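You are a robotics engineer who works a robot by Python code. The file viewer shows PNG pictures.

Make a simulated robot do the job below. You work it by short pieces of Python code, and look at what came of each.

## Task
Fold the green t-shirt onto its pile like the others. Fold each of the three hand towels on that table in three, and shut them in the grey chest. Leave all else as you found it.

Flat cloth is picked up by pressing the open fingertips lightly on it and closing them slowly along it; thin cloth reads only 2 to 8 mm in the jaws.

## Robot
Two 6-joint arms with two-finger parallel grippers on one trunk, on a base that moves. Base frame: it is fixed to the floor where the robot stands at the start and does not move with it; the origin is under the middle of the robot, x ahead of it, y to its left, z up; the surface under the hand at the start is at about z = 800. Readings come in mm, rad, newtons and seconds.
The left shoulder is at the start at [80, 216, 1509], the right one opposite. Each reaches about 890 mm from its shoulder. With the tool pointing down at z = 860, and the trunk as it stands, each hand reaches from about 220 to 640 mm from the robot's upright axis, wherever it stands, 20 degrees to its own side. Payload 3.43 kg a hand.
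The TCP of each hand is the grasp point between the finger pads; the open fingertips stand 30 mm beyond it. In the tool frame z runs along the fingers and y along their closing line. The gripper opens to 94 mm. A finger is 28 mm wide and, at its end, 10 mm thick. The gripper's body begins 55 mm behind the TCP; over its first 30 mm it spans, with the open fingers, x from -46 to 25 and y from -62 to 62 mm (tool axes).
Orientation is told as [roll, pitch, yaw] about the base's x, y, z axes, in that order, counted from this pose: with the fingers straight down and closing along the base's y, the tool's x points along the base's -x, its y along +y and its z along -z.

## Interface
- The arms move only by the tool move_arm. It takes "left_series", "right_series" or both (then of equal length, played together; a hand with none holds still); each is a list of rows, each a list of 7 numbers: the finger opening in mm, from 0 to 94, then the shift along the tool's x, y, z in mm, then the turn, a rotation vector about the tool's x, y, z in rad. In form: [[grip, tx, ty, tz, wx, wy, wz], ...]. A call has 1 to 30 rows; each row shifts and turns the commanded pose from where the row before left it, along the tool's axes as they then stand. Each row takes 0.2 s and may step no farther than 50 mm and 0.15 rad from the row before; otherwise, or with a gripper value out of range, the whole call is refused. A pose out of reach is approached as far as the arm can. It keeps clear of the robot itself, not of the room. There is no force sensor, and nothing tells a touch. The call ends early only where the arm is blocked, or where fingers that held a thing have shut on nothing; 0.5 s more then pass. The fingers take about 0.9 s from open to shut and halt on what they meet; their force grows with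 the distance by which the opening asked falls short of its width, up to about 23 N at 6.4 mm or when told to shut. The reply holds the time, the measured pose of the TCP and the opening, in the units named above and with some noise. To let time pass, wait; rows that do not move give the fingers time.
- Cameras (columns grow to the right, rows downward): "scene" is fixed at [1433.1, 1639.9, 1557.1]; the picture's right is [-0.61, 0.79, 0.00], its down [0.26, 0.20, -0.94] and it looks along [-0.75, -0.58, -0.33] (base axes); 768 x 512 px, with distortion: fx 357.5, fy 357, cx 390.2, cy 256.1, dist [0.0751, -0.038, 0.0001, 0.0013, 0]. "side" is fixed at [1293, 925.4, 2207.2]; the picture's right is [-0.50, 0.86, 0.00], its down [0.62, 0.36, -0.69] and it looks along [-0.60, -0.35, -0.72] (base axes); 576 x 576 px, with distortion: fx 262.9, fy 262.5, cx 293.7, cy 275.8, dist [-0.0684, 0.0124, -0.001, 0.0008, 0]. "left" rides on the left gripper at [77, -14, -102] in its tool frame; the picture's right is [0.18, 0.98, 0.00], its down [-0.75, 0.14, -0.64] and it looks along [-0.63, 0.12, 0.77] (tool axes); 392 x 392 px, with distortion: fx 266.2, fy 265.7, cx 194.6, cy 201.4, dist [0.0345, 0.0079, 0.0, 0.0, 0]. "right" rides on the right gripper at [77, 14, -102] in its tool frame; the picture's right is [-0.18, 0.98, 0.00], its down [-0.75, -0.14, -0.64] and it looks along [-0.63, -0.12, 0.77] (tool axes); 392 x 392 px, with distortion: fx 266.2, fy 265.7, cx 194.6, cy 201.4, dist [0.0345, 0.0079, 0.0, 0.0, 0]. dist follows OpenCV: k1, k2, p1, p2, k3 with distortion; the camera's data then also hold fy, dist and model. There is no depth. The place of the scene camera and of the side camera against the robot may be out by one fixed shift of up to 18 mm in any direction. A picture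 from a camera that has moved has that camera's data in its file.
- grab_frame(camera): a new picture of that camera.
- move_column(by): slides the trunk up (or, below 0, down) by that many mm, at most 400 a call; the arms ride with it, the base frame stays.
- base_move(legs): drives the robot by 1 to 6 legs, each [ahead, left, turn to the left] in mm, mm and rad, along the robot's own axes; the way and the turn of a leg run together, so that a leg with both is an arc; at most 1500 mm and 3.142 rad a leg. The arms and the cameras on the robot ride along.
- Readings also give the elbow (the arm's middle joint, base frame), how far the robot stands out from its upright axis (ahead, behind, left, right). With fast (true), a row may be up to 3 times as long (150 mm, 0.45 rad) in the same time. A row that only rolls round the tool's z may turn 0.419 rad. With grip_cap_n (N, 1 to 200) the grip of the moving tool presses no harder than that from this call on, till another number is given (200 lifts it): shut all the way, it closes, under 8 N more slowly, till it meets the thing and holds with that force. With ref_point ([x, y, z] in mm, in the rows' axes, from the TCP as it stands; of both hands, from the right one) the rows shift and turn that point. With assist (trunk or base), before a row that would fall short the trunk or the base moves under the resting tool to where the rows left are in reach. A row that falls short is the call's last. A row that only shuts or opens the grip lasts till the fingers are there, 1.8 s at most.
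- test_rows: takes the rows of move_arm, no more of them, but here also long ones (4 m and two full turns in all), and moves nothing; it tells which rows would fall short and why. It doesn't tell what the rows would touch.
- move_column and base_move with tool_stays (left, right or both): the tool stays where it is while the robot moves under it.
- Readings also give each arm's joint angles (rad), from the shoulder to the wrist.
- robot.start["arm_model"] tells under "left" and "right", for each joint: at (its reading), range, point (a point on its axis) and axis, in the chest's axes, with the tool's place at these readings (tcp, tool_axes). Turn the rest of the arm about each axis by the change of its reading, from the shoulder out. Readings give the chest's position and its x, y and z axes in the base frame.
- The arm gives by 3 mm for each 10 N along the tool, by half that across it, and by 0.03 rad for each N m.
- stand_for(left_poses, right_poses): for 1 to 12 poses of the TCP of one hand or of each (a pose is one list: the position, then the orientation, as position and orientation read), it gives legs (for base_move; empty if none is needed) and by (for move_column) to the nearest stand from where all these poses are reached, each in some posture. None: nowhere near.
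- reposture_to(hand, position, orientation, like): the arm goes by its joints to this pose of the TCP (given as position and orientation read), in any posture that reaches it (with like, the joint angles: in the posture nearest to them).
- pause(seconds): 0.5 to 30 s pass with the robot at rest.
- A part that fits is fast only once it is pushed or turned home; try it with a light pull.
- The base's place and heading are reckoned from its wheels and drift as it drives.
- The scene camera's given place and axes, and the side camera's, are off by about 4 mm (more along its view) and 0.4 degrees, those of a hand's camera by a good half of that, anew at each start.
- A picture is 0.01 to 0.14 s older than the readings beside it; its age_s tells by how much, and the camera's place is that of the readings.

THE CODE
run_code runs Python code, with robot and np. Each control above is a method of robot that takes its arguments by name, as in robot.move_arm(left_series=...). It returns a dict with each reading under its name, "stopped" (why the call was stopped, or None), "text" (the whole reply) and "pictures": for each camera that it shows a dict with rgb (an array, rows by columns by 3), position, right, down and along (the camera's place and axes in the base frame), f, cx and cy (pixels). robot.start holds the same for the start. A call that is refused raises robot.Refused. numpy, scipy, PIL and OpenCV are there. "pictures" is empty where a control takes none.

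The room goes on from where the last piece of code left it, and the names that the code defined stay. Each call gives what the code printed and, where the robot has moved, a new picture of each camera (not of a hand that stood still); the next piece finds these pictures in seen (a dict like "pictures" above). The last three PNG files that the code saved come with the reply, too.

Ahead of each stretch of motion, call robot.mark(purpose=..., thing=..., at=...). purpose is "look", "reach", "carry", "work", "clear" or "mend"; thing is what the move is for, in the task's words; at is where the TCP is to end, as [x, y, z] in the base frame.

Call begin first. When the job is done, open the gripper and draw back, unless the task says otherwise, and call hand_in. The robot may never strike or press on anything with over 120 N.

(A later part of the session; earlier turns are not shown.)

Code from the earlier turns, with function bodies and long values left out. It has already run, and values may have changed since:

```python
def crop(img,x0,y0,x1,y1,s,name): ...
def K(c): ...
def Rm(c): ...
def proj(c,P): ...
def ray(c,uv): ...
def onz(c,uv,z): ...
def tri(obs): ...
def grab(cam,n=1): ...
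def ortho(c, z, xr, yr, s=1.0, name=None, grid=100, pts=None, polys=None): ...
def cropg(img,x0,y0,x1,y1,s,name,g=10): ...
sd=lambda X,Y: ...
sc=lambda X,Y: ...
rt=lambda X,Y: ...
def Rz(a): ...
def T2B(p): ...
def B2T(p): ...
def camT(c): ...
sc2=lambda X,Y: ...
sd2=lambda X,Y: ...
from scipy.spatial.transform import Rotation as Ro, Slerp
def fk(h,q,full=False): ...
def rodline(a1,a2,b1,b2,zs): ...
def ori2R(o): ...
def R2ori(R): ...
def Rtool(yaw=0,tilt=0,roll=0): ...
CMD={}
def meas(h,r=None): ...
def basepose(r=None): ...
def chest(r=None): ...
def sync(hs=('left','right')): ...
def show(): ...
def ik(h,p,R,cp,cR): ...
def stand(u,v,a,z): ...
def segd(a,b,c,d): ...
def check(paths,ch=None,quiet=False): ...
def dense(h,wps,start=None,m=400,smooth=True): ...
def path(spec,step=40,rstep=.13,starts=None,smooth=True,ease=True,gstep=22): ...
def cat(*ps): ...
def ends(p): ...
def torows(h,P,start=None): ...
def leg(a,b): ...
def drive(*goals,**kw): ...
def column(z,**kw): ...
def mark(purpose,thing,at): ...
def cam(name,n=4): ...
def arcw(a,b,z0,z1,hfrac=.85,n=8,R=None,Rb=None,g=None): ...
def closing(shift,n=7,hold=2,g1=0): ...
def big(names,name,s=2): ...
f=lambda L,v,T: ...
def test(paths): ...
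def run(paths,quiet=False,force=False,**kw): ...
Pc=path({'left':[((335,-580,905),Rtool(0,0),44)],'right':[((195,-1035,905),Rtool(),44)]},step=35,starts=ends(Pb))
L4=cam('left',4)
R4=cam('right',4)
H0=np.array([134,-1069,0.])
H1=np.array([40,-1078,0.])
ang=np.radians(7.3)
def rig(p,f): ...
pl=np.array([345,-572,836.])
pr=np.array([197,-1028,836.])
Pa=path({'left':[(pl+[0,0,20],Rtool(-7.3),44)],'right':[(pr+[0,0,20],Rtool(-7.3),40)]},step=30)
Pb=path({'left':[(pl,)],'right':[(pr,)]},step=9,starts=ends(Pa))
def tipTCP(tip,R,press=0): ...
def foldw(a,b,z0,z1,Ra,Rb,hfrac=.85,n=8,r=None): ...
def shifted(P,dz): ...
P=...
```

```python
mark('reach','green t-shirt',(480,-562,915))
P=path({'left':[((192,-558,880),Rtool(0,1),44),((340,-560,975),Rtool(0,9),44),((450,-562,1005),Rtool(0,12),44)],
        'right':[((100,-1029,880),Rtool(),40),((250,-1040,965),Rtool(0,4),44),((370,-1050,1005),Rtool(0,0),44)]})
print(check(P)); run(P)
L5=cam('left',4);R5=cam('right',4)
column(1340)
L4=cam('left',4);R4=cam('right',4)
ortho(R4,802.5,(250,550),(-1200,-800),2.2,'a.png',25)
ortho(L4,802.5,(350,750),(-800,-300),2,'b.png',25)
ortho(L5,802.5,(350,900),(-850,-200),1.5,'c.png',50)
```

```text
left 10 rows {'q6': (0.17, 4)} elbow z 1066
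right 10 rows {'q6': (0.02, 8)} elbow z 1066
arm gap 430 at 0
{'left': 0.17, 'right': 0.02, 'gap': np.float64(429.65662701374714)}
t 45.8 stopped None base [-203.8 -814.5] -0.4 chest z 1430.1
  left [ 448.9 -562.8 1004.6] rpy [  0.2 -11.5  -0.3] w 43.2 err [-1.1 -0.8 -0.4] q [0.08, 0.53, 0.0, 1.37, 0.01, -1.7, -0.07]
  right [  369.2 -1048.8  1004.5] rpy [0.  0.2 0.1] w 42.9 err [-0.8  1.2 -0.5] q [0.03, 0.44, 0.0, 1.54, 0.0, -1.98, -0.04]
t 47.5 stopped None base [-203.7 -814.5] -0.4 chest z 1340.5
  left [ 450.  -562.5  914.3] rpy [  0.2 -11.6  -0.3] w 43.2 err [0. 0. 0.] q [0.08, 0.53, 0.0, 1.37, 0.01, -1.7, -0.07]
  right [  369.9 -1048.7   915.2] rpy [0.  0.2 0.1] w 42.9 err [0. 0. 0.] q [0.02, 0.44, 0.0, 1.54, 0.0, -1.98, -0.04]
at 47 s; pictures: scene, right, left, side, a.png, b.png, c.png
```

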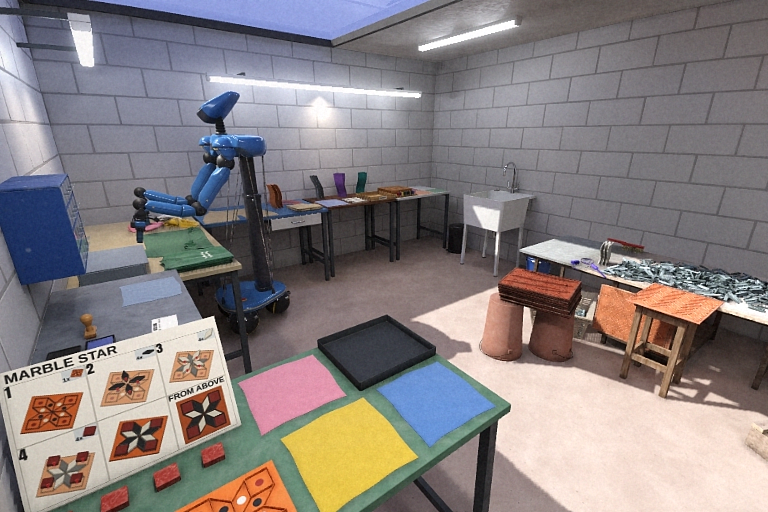

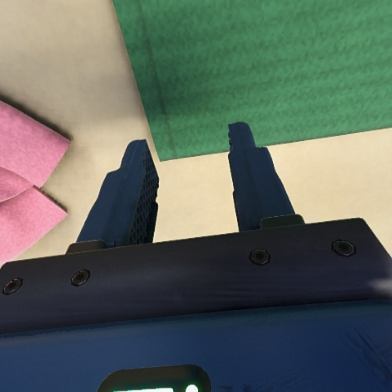

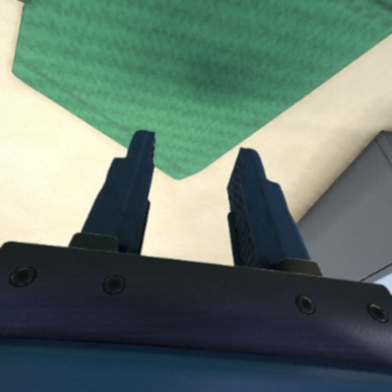

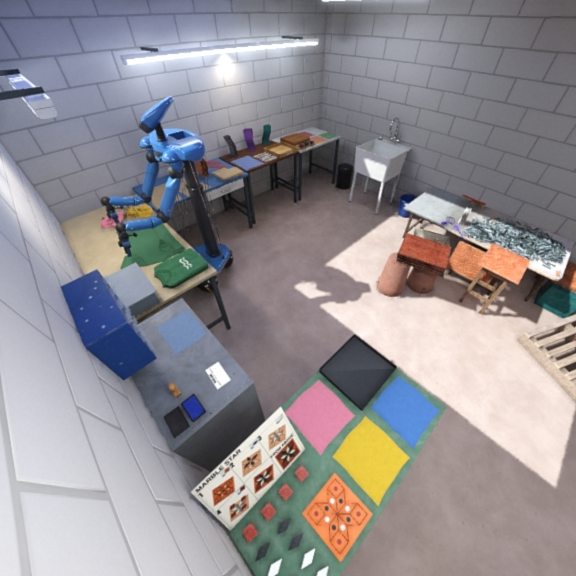

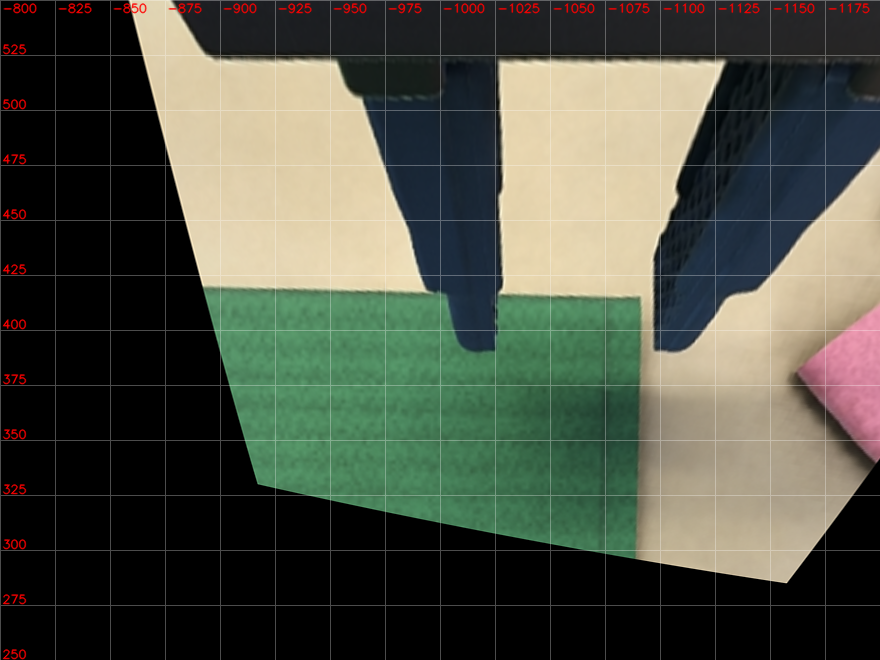

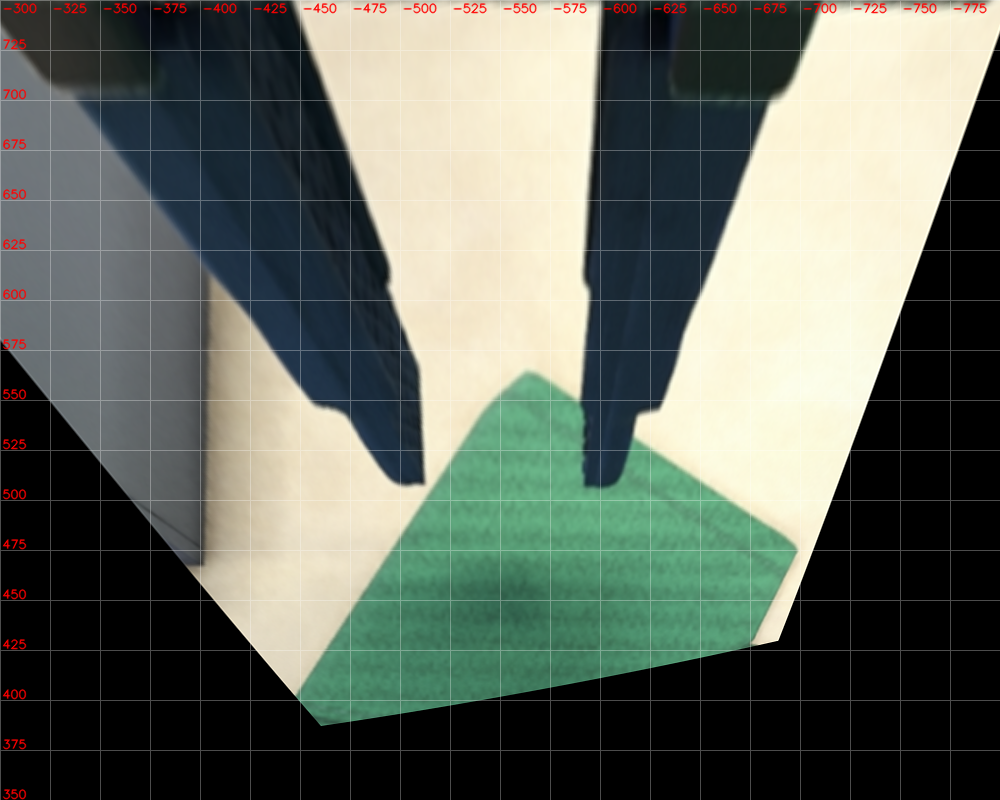

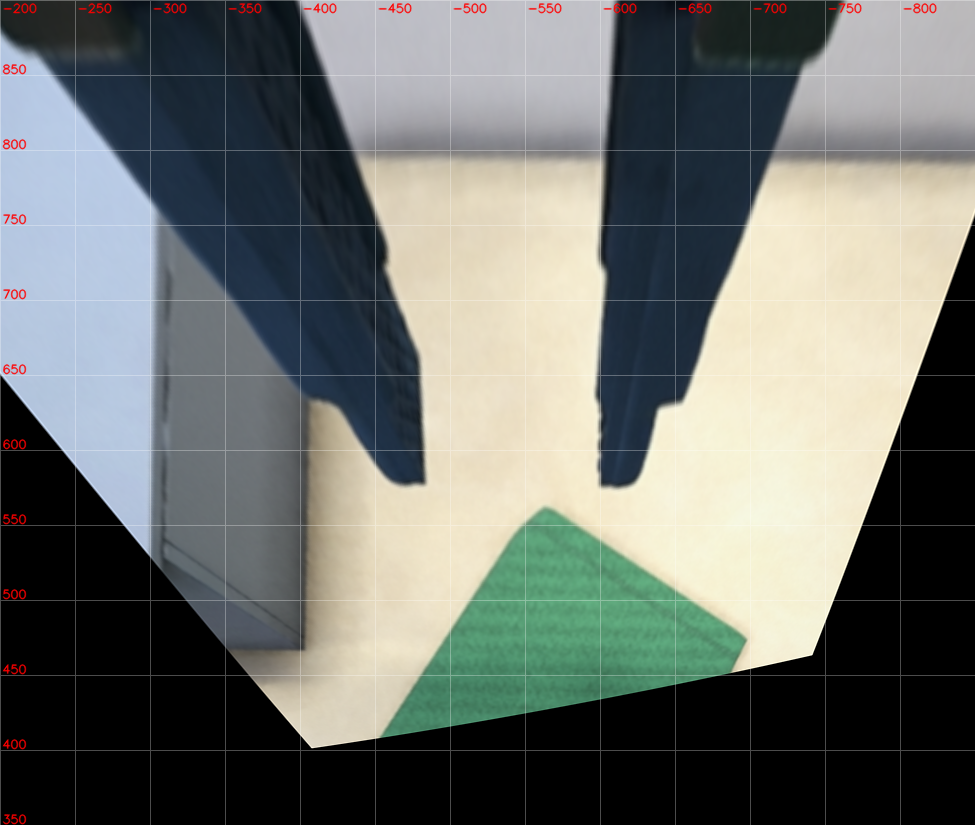

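```python
def touch(spec,dz=20,step=35):
    """spec: hand -> (tip xyz, R, grip)"""
    Pa=path({h:[(tipTCP(t,R)+[0,0,dz],R,g)] for h,(t,R,g) in spec.items()},step=step)
    Pb=path({h:[(tipTCP(t,R),R,g)] for h,(t,R,g) in spec.items()},step=9,starts=ends(Pa))
    return cat(Pa,Pb)
mark('reach','green t-shirt',(523,-576,833))
run(touch({'left':((533,-576,800),Rtool(0,18),44),'right':((399,-1059,800),Rtool(),43)}))
mark('work','green t-shirt',(523,-576,833))
run(closing({'left':(0,0),'right':(0,18)}))
big(['left','right'],'a.png')
```

```text
t 49.4 stopped None base [-203.8 -814.5] -0.4 chest z 1340.7
  left [ 523.4 -576.5  835.1] rpy [ -0.1 -18.2   0.2] w 43.2 err [-0.3 -0.5  2.2] q [0.05, 0.71, 0.0, 0.78, 0.01, -1.18, -0.04]
  right [  399.3 -1059.    832.5] rpy [-0.2 -0.1  0.1] w 43.2 err [0.3 0.  2.5] q [0.04, 0.49, 0.0, 1.19, -0.0, -1.68, -0.05]
t 51.3 stopped None base [-203.8 -814.5] -0.4 chest z 1340.5
  left [ 523.5 -576.7  835.1] rpy [  0.1 -18.5   0.2] w 5.0 err [-0.3 -0.7  2.2] q [0.05, 0.71, 0.0, 0.79, 0.01, -1.18, -0.04]
  right [  399.3 -1041.9   832.6] rpy [0.  0.1 0.1] w 6.3 err [ 0.3 -0.9  2.6] q [0.01, 0.49, 0.0, 1.19, 0.0, -1.69, -0.02]
at 51 s; pictures: scene, right, left, side, a.png
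```

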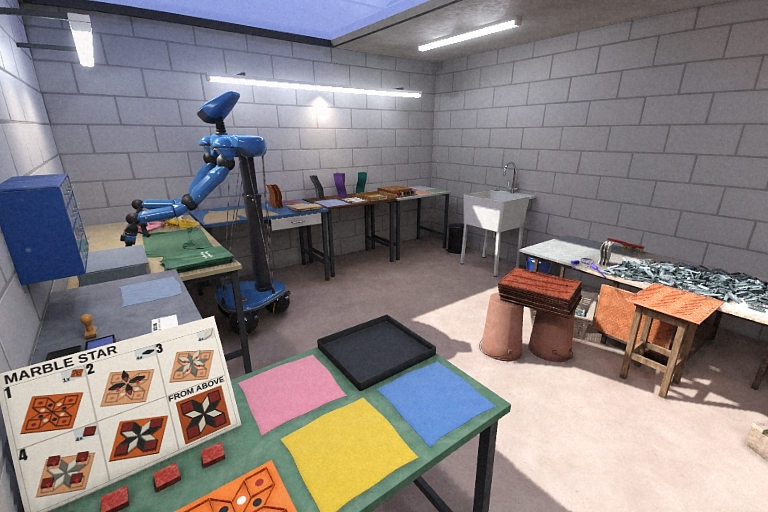

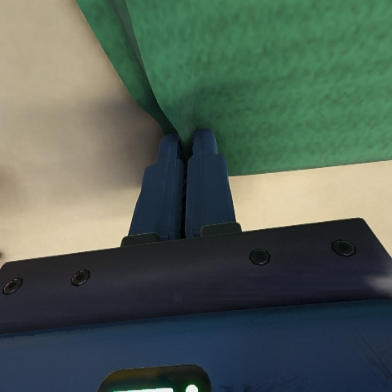

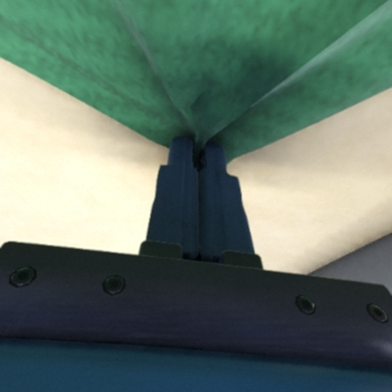

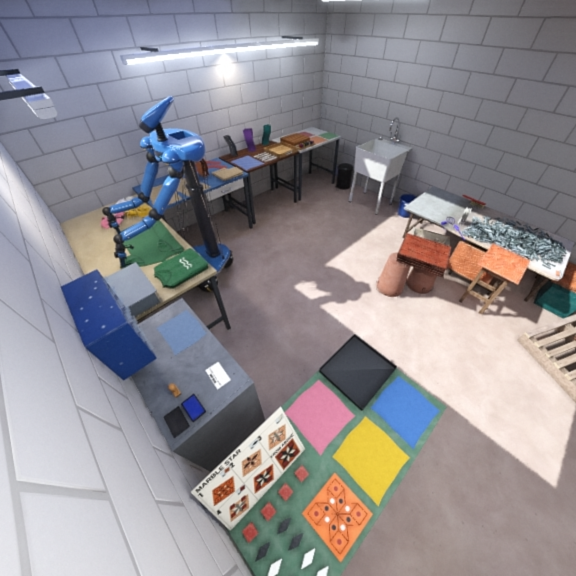

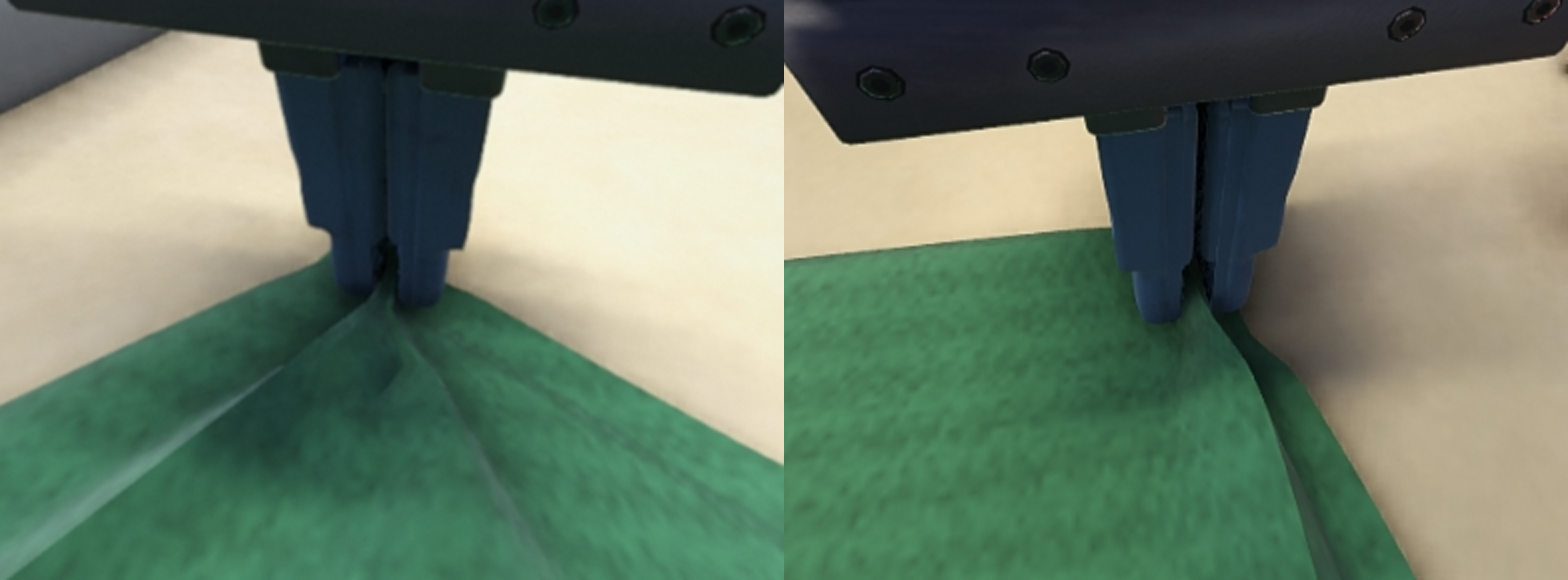

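```python
mark('work','green t-shirt',(175,-576,851))
P=path({'left':foldw((533,-576),(190,-574),802,818,Rtool(0,18),Rtool(0,32),r=180,hfrac=.85),'right':foldw((399,-1041),(281,-1042),802,813,Rtool(),Rtool(0,28),r=72,hfrac=.85)},step=28)
print(check(P)); run(P)
L4=cam('left',4);R4=cam('right',4)
ortho(R4,806,(150,450),(-1200,-800),2.2,'a.png',25)
ortho(L4,808,(50,450),(-800,-300),2,'b.png',25)
ortho(cam('scene',12),806,(-50,500),(-1250,-350),1,'c.png',50)
```

```text
left 19 rows {'q4': (0.22, 14), 'q6': (0.14, 9)} elbow z 977
right 19 rows {'q6': (0.2, 7)} elbow z 976
arm gap 423 at 18
{'left': 0.14, 'right': 0.2, 'gap': np.float64(422.90431327311234)}
t 55.5 stopped None base [-203.7 -814.5] -0.4 chest z 1340.5
  left [ 173.1 -575.4  850.1] rpy [  0.  -32.1   0.2] w 5.0 err [-1.  -1.4 -0.8] q [0.14, -0.48, 0.0, 2.24, 0.07, -1.2, -0.14]
  right [  266.6 -1042.    845.9] rpy [  0.  -27.8   0.1] w 5.6 err [-0.3 -0.  -0.2] q [0.03, -0.16, 0.0, 2.01, 0.02, -1.36, -0.04]
at 56 s; pictures: scene, right, left, side, a.png, b.png, c.png
```

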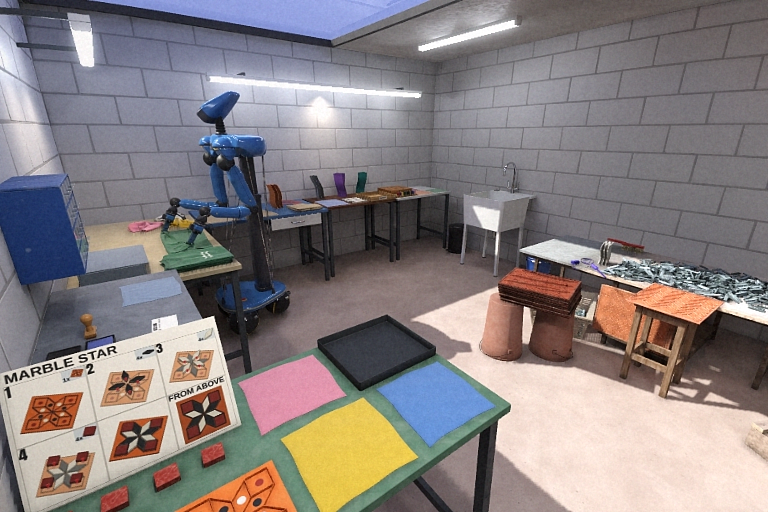

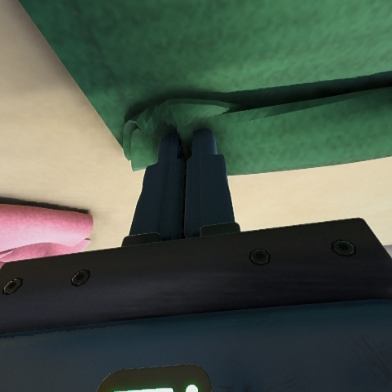

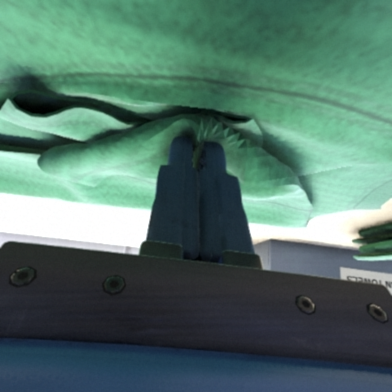

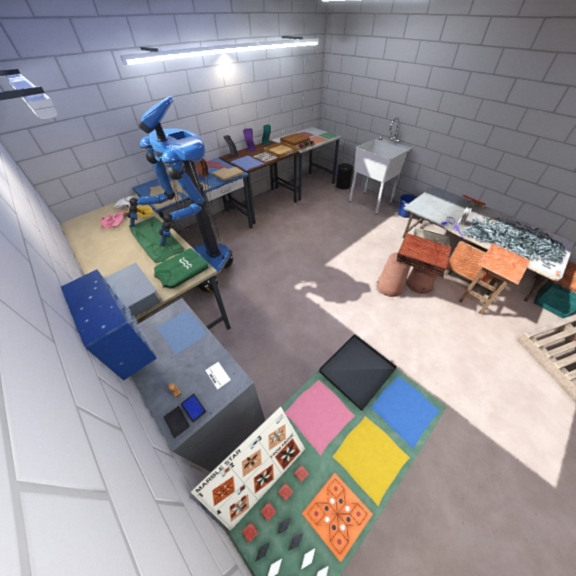

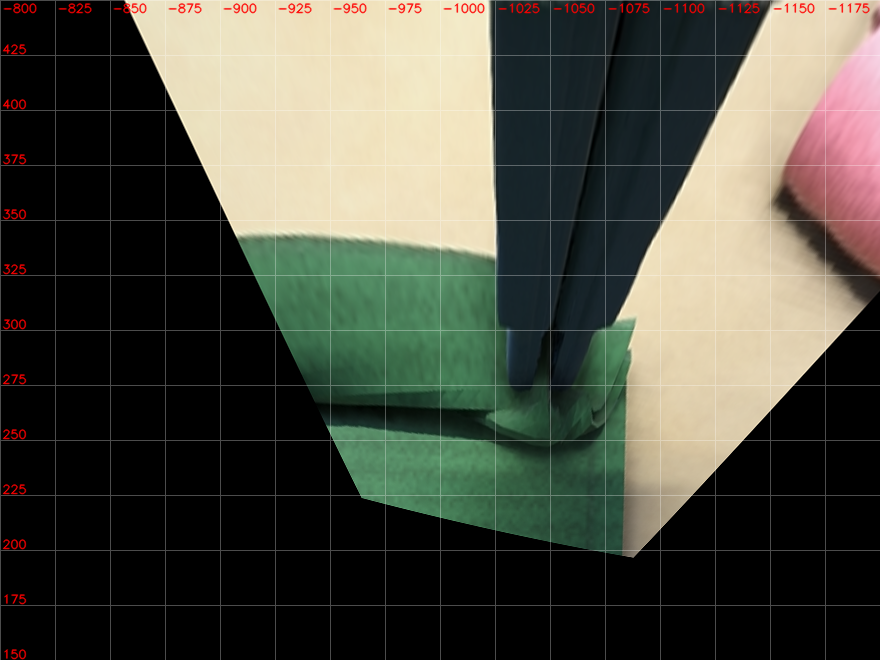

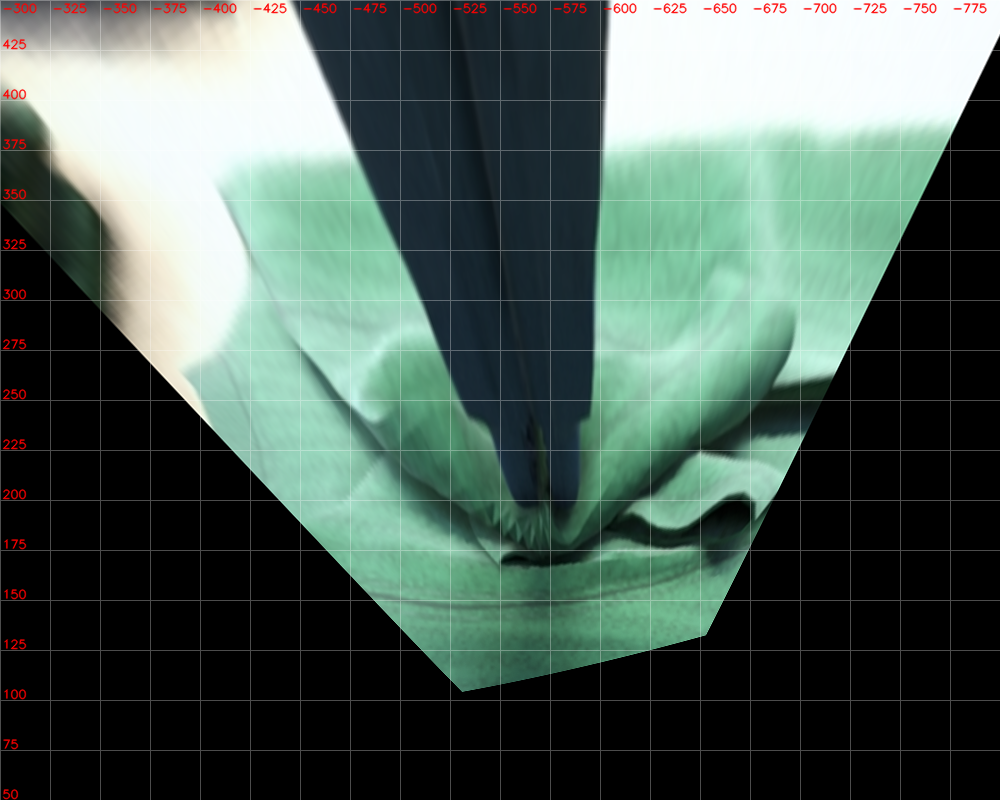

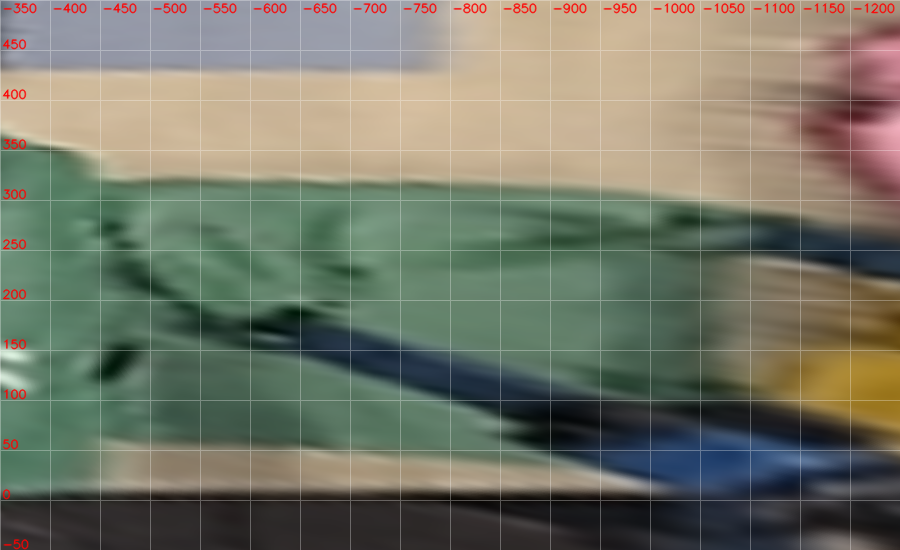

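```python
def test_at(P,st):
    cp,cR=st; c0,cR0=chest(); M=cR0@cR.T
    return test({h:[(c0+M@(p-cp),M@R,g) for p,R,g in v] for h,v in P.items()})
def two(seq,uL=277,uR=68):
    return {'left':[(np.array([uL,v,z],float),R,0) for v,z,R in seq],'right':[(np.array([uR,v,z],float),R,0) for v,z,R in seq]}
for vc,hd in ((-610,-45),(-560,-60),(-640,-35)):
    print('---',vc,hd)
    P=two([(-1060,835,Rtool()),(-1030,835,Rtool())]); st=stand(-205,vc,hd,1340); print(check(P,st,True),test_at(P,st))
    P=two([(-1040,1004,Rtool()),(-1020,1060,Rtool(0,8,-10)),(-980,1100,Rtool(0,12,-20)),(-900,1040,Rtool(0,8,-25)),(-820,950,Rtool(0,0,-30)),(-745,860,Rtool(0,0,-35))]); st=stand(-205,vc,hd,1509); print(check(P,st),test_at(P,st))
```

```text
--- -610 -45
{'left': 0.04, 'right': 0.17, 'gap': np.float64(132.74560894513564)} every row is in reach
left 6 rows {'reach': (0.2, 0)} elbow z 1145
right 6 rows {'q6': (0.17, 2)} elbow z 1146
arm gap 107 at 5
{'left': 0.2, 'right': 0.17, 'gap': np.float64(106.97554628110947)} right hand would fall short: row 5, 6 (row 5: the arm would meet the robot's body; short by 31.0 mm and 0.035 rad; no clear posture reaches the last pose from here; it does with the base 0.0 mm ahead and 200.0 to the left; with assist the robot looks for a place from which the rows are in reach)
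--- -560 -60
{'left': 0.16, 'right': 0.29, 'gap': np.float64(132.74560894513564)} every row is in reach
left 6 rows {} elbow z 1145
right 6 rows {'q6': (0.27, 2)} elbow z 1156
arm gap 107 at 5
{'left': 0.32, 'right': 0.27, 'gap': np.float64(107.22677794022701)} right hand would fall short: row 5, 6 (row 5: the arm would meet the robot's body; short by 53.0 mm and 0.07 rad; no clear posture reaches the last pose from here; it does with the base 0.0 mm ahead and 200.0 to the left; with assist the robot looks for a place from which the rows are in reach)
--- -640 -35
{'left': -0.08, 'right': 0.13, 'gap': np.float64(132.74560894513564)} left hand would fall short: row 1 (row 1: the arm is stretched; short by 8.0 mm and 0.017 rad; another posture of the arm reaches the last pose; with assist the robot looks for a place from which the rows are in reach)
left 6 rows {'reach': (0.07, 0)} elbow z 1145
right 6 rows {'q6': (0.13, 0)} elbow z 1145
arm gap 106 at 5
{'left': 0.07, 'right': 0.13, 'gap': np.float64(105.94202602709862)} right hand would fall short: row 6 (row 6: the arm would meet the robot's body; short by 114.0 mm and 0.087 rad; no clear posture reaches the last pose from here; it does with the base -71.0 mm ahead and 71.0 to the left; it does with the tool turned by [0.244, 0.401, -0.209] rad about the base axes; with assist the robot looks for a place from which the rows are in reach)
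at 56 s; pictures: scene, side
```

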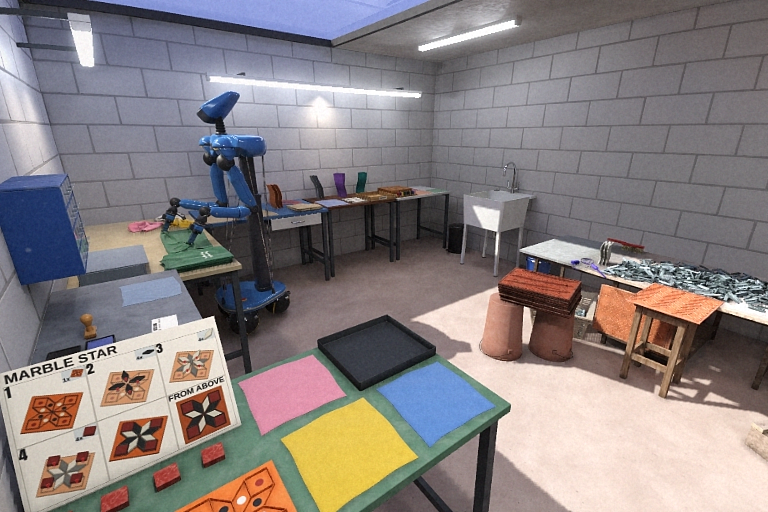

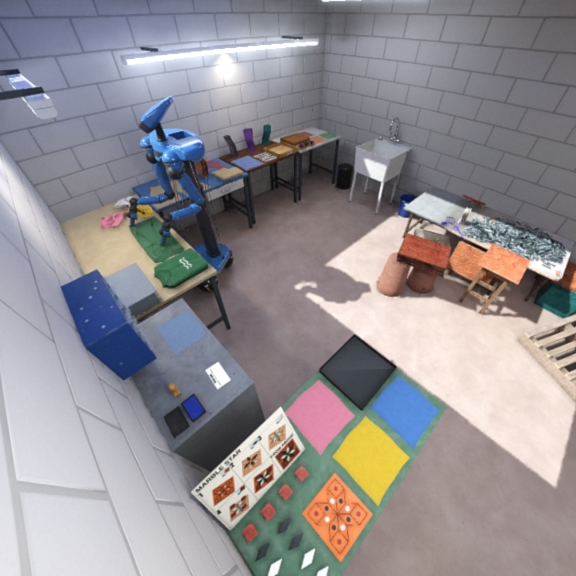

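```python
import re
def short(t):
    if 'every row' in t: return 'ok'
    return '; '.join(m[0][0].upper()+':'+m[1]+' '+m[2] for m in re.findall(r'(left|right) hand would fall short: row ([\d, ]+) \(row \d+: ([^;]*)',t))
for hd in (-45,-60):
  for vc in (-610,-540,-470,-400):
    for roll in (0,-30):
        st=stand(-205,vc,hd,1509)
        P=two([(vc-370,1100,Rtool(0,12,-15)),(-900,1040,Rtool(0,8,roll*.7)),(-820,950,Rtool(0,0,roll)),(-780,900,Rtool(0,0,roll)),(-745,860,Rtool(0,0,roll)),(-700,860,Rtool(0,0,roll)),(-650,860,Rtool(0,0,roll)),(-600,860,Rtool(0,0,roll))])
        print(hd,vc,roll,short(test_at(P,st)),'| R only',short(test_at({'right':P['right']},st)))
```

```text
-45 -610 0 R:6, 7, 8 the arm would meet the robot's body | R only R:6, 7, 8 the arm would meet the robot's body
-45 -610 -30 R:3, 4, 5, 6, 7, 8 the arm would meet the robot's body | R only R:3, 4, 5, 6, 7, 8 the arm would meet the robot's body
-45 -540 0 R:7, 8 the arm would meet the robot's body | R only R:7, 8 the arm would meet the robot's body
-45 -540 -30 R:5, 6, 7, 8 the arm would meet the robot's body | R only R:5, 6, 7, 8 the arm would meet the robot's body
-45 -470 0 ok | R only ok
-45 -470 -30 R:6, 7, 8 the arm would meet the robot's body | R only R:6, 7, 8 the arm would meet the robot's body
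-45 -400 0 L:2, 3 the arm is stretched | R only ok
-45 -400 -30 R:8 the arm would meet the robot's body | R only R:8 the arm would meet the robot's body
-60 -610 0 L:8 the arm would meet the robot's body; R:4, 5, 6, 7, 8 the arm would meet the robot's body | R only R:4, 5, 6, 7, 8 the arm would meet the robot's body
-60 -610 -30 L:7, 8 the arm would meet the robot's body; R:3, 4, 5, 6, 7, 8 the arm would meet the robot's body | R only R:3, 4, 5, 6, 7, 8 the arm would meet the robot's body
-60 -540 0 R:6, 7, 8 the arm would meet the robot's body | R only R:6, 7, 8 the arm would meet the robot's body
-60 -540 -30 L:8 the arm would meet the robot's body; R:3, 4, 5, 6, 7, 8 the arm would meet the robot's body | R only R:3, 4, 5, 6, 7, 8 the arm would meet the robot's body
-60 -470 0 R:7, 8 the arm would meet the robot's body | R only R:7, 8 the arm would meet the robot's body
-60 -470 -30 R:5, 6, 7, 8 the arm would meet the robot's body | R only R:5, 6, 7, 8 the arm would meet the robot's body
-60 -400 0 ok | R only ok
-60 -400 -30 R:7, 8 the arm would meet the robot's body | R only R:7, 8 the arm would meet the robot's body
at 56 s; pictures: scene, side
```

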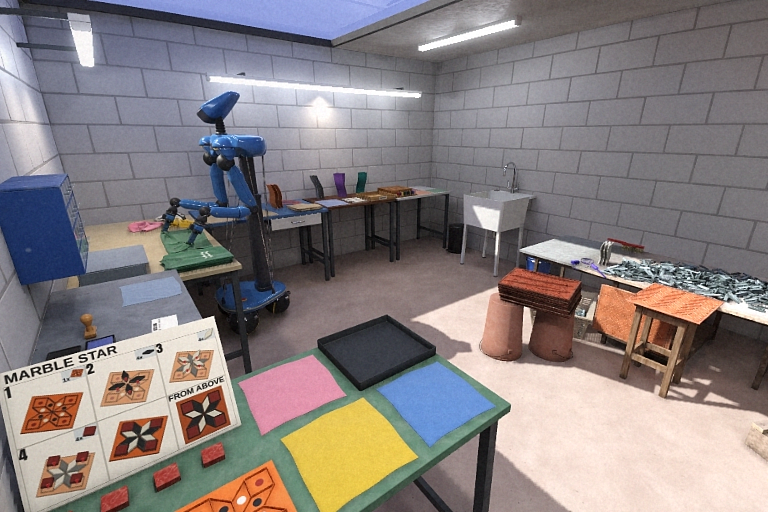

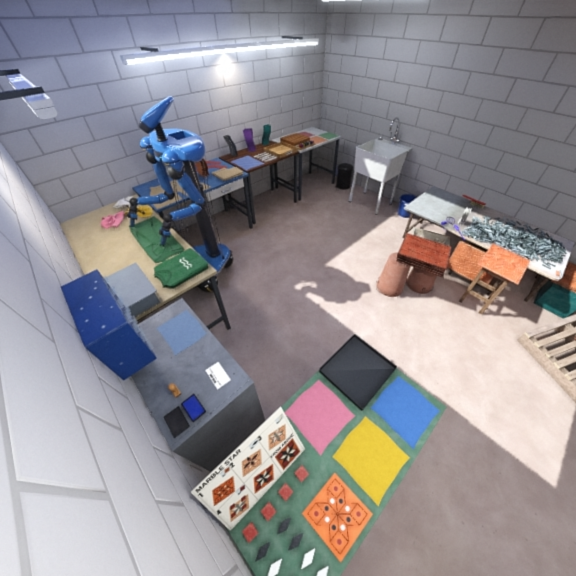

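```python
def toNow(p,R,goal):
    """the pose, at the present stand, that rides to (p,R) when the base drives to goal"""
    b=basepose(); M=Rz(b[2]-np.radians(goal[2]))
    return np.array([b[0],b[1],0])+M@(np.array(p,float)-[goal[0],goal[1],0]), M@R
goal=(-205,-615,-50)
tl=toNow((258,-1052,925),Rtool(),goal); tr=toNow((55,-1052,925),Rtool(),goal)
mark('clear','green t-shirt',tl[0])
Pa=closing({'left':(-4,0),'right':(-4,-8)},n=3,hold=1,g1=36)
Pb=path({'left':[((160,-575,890),Rtool(0,30),40),((260,-630,945),Rtool(20,14),40),(tl[0],tl[1],36)],
         'right':[((255,-1050,885),Rtool(0,26),40),((265,-1000,930),Rtool(20,12),40),(tr[0],tr[1],36)]},starts=ends(Pa))
P=cat(Pa,Pb); print(check(P)); run(P)
s1=cam('side',10); ortho(s1,806,(-50,500),(-1250,-300),1,'c.png',50)
```

```text
left 15 rows {'q4': (0.17, 5), 'q6': (-0.02, 10)} elbow z 976
right 15 rows {'q6': (-0.08, 14)} elbow z 976
arm gap 127 at 14
{'left': -0.02, 'right': -0.08, 'gap': np.float64(126.7822931314713)}
left 15 rows {'q4': (0.17, 5), 'q6': (-0.02, 10)} elbow z 976
right 15 rows {'q6': (-0.08, 14)} elbow z 976
arm gap 127 at 14
Traceback (most recent call last):
  File "code33", line 12, in <module>
    P=cat(Pa,Pb); print(check(P)); run(P)
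                                   ~~~^^^
  File "code24", line 10, in run
    if 'every row is in reach' not in t and not force: check(paths); raise RuntimeError('not run: '+t)
                                                                     ^^^^^^^^^^^^^^^^^^^^^^^^^^^^^^^^^
RuntimeError: not run: left hand would fall short: row 11 (row 11: joint 5 at its end (1 is at the shoulder); short by 36.0 mm and 0.105 rad; another posture of the arm reaches the last pose; with assist the robot looks for a place from which the rows are in reach)
right hand would fall short: row 11, 12, 13, 14 (row 11: joint 5 at its end (1 is at the shoulder); short by 6.0 mm and 0.035 rad; the last pose is in reach with the trunk moved by 50.0 mm; with assist the robot looks for a place from which the rows are in reach)
at 56 s; pictures: scene, side
```

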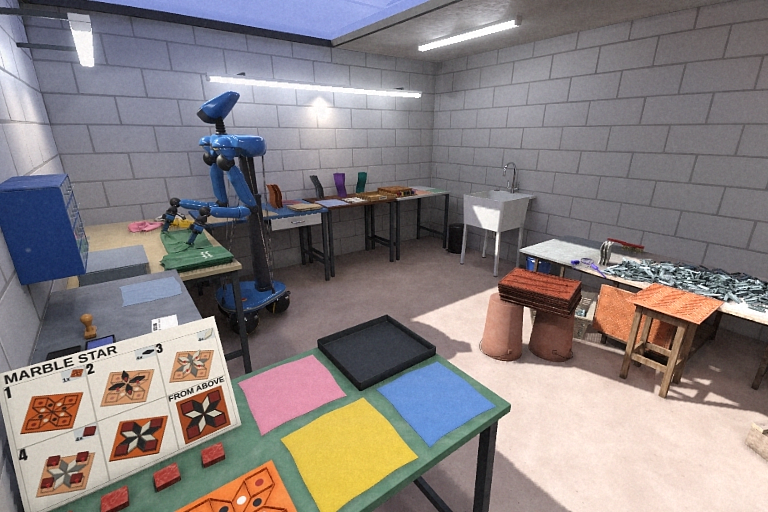

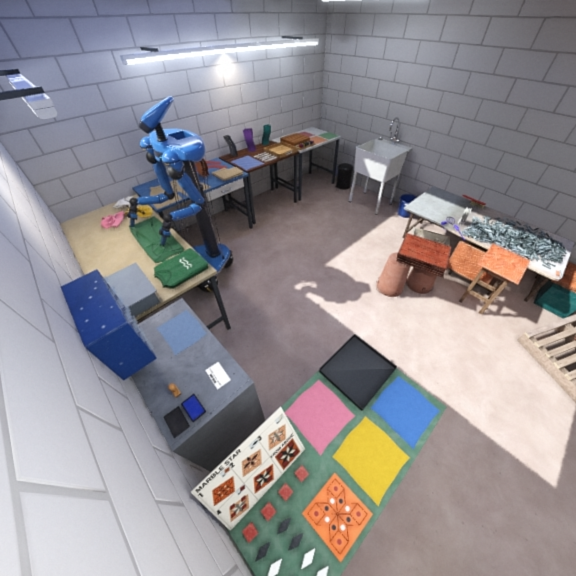

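```python
def leanR(h,p,R,a,ch=None):
    cp,cR=ch or chest(); s=cp+cR@np.array([79.7,215.6 if h=='left' else -215.6,0]); d=p-s; az=np.arctan2(d[1],d[0])
    return Ro.from_rotvec(-a*np.array([-np.sin(az),np.cos(az),0])).as_matrix()@R
def lean(P,ch=None,m6=.07,mr=.1,slope=.05):
    ch=ch or chest(); out={}
    for h,L in P.items():
        need=[]
        for p,R,g in L:
            for a in np.arange(0,1.2,.02):
                mg=ik(h,p,leanR(h,p,R,a,ch),*ch)[3]
                if mg['q6']>=m6 and mg['reach']>=mr: break
            else: a=0
            need.append(a)
        need=np.array(need); i=np.arange(len(need)); a=np.max(need[None]-slope*np.abs(i[:,None]-i[None]),axis=1).clip(0)
        out[h]=[(p,leanR(h,p,R,x,ch),g) for (p,R,g),x in zip(L,a)]
        if a.max()>0: print('lean',h,np.round(np.degrees(a)).astype(int).tolist())
    return out
Pb=path({'left':[((160,-575,888),Rtool(0,30),40),((260,-630,925),Rtool(20,14),40),(tl[0],tl[1],36)],
         'right':[((255,-1050,882),Rtool(0,26),40),((265,-1000,915),Rtool(20,12),40),(tr[0],tr[1],36)]},starts=ends(Pa),rstep=.11)
P=cat(Pa,lean(Pb,slope=.03)); print(check(P)); run(P)
s1=cam('side',10); ortho(s1,806,(-50,500),(-1250,-300),1,'c.png',50)
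mark('reach','green t-shirt',(258,-1052,925))
drive(goal)
L4=cam('left',4);R4=cam('right',4)
ortho(R4,806,(-20,300),(-1250,-850),2.2,'a.png',25)
ortho(L4,806,(150,450),(-1250,-850),2.2,'b.png',25)
```

```text
lean left [0, 0, 0, 0, 0, 1, 2, 3, 3, 2, 0, 0]
lean right [0, 0, 0, 0, 0, 2, 3, 5, 7, 9, 10, 10]
left 16 rows {'q4': (0.18, 5), 'q6': (0.08, 10)} elbow z 977
right 16 rows {'q6': (0.07, 15)} elbow z 976
arm gap 142 at 15
{'left': 0.08, 'right': 0.07, 'gap': np.float64(141.85010899588335)}
t 59.5 stopped None base [-203.7 -814.5] -0.4 chest z 1340.4
  left [ 429.6 -745.4  924.7] rpy [-0.1  0.2 49.9] w 37.6 err [ 0.4 -0.2 -0.3] q [-0.25, 0.66, 0.0, 1.2, 0.0, -1.86, 1.13]
  right [ 297.6 -899.   923.9] rpy [-5.7 -8.4 50.2] w 37.0 err [-0.   0.7 -1.1] q [-0.32, 0.21, 0.0, 1.9, -0.01, -1.94, -0.56]
t 62.3 stopped None base [-199.5 -616.3] -50.2 chest z 1340.4
  left [  258.7 -1052.    924.4] rpy [-0.2  0.1  0.1] w 37.6 err [0. 0. 0.] q [-0.25, 0.65, 0.0, 1.2, 0.0, -1.85, 1.13]
  right [   56.  -1050.8   923.8] rpy [-5.6 -8.5  0.3] w 37.0 err [0. 0. 0.] q [-0.32, 0.21, 0.0, 1.9, -0.0, -1.94, -0.56]
at 62 s; pictures: scene, right, left, side, c.png, a.png, b.png
```

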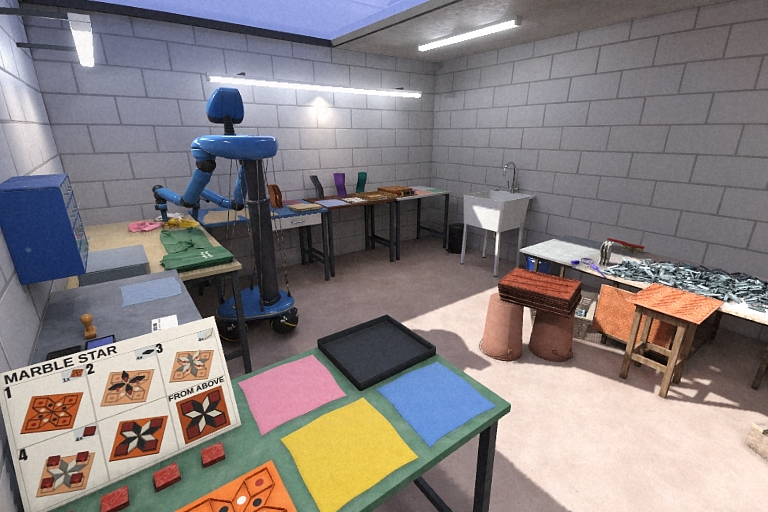

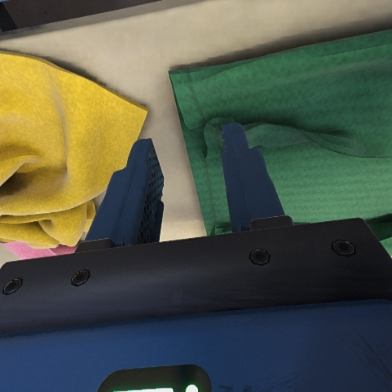

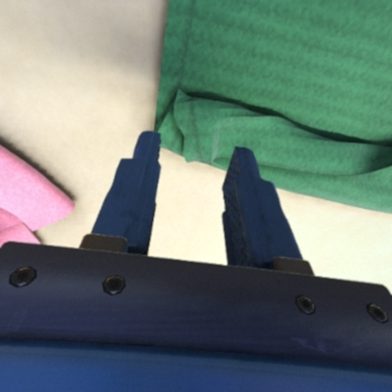

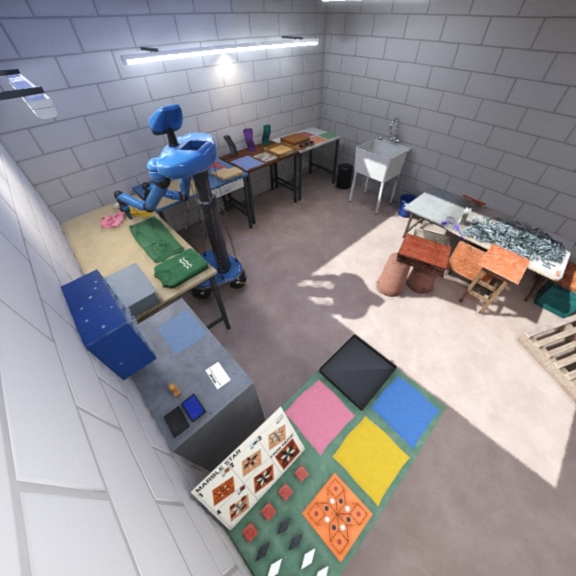

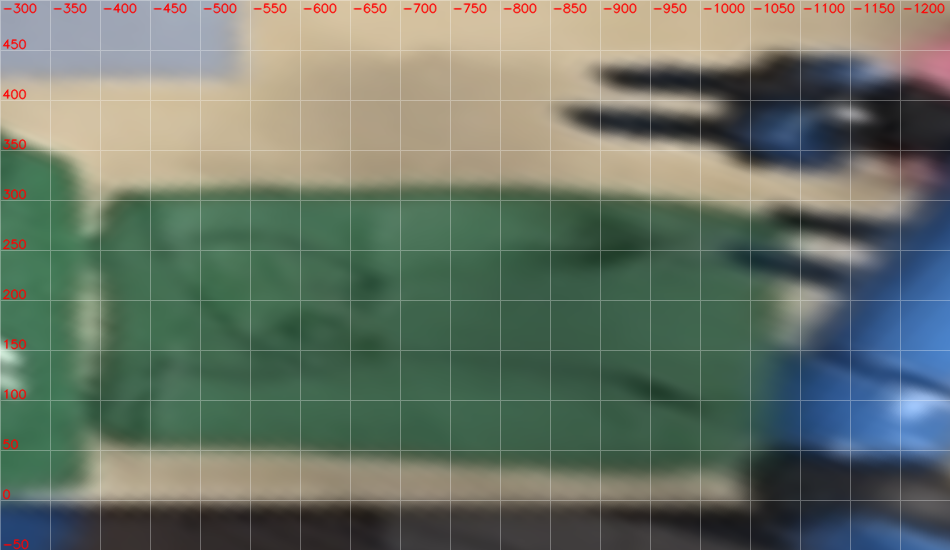

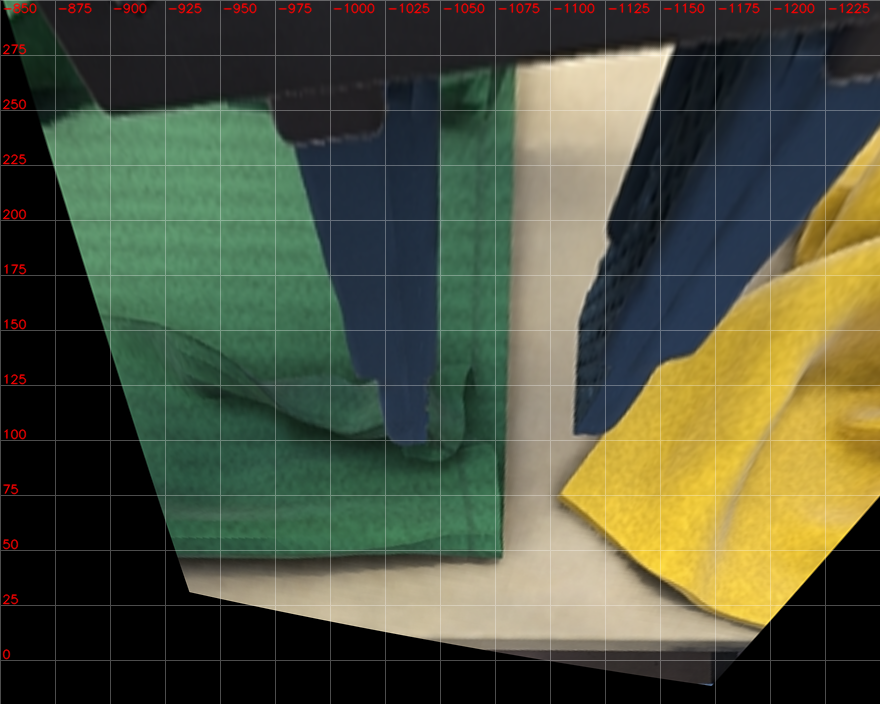

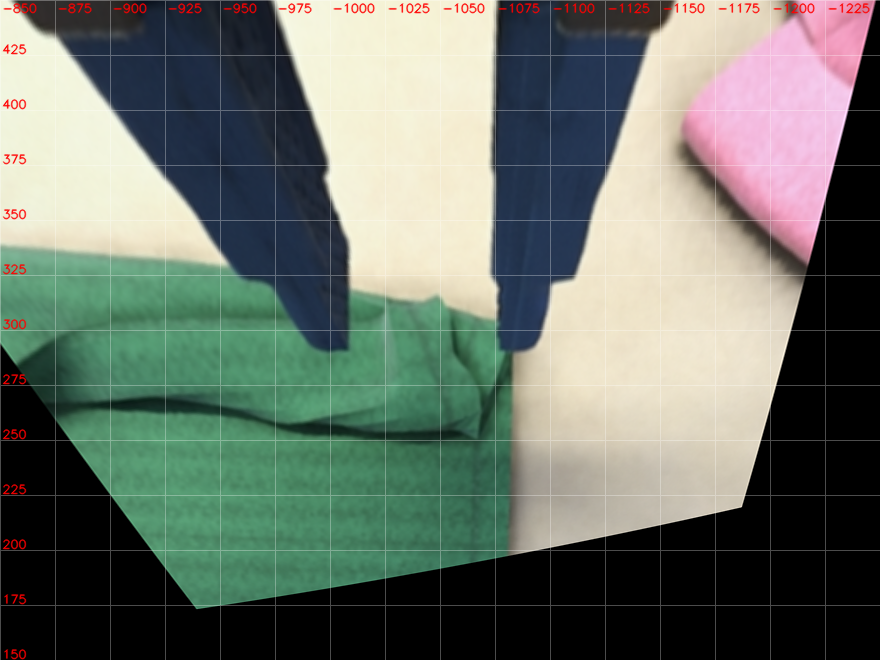

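```python
mark('reach','green t-shirt',(281,-1047,835))
P=touch({'left':((281,-1049,804.5),Rtool(0,0,3),36),'right':((68,-1048,802.3),Rtool(),36)},step=30)
print(check(P)); run(P)
big(['left','right'],'b.png')
mark('work','green t-shirt',(281,-1035,835))
run(closing({'left':(0,13),'right':(0,13)},n=6))
big(['left','right'],'a.png')
```

```text
left 8 rows {'reach': (0.27, 7), 'q6': (0.19, 0)} elbow z 1077
right 8 rows {'q6': (0.08, 0)} elbow z 995
arm gap 138 at 7
{'left': 0.19, 'right': 0.08, 'gap': np.float64(137.7573518140849)}
t 64.5 stopped None base [-199.5 -616.2] -50.2 chest z 1340.5
  left [  281.8 -1049.8   836.5] rpy [ 2.8 -0.4  0.1] w 35.6 err [0.8 0.8 2. ] q [-0.22, 0.73, 0.0, 0.79, -0.03, -1.56, 1.1]
  right [   68.8 -1046.8   834.7] rpy [-0.  -0.3  0. ] w 35.6 err [0.8 1.2 2.4] q [-0.33, 0.26, 0.0, 1.54, 0.0, -1.8, -0.55]
t 66.5 stopped None base [-199.5 -616.2] -50.2 chest z 1340.5
  left [  282.1 -1036.8   836.7] rpy [2.7 0.1 0.1] w 5.3 err [1.1 0.8 2.2] q [-0.21, 0.67, 0.0, 0.89, -0.02, -1.61, 1.09]
  right [   69.4 -1034.7   834.6] rpy [-0.1 -0.1  0.1] w 3.0 err [1.4 0.3 2.3] q [-0.36, 0.25, 0.0, 1.57, 0.0, -1.81, -0.52]
at 67 s; pictures: scene, right, left, side, b.png, a.png
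```

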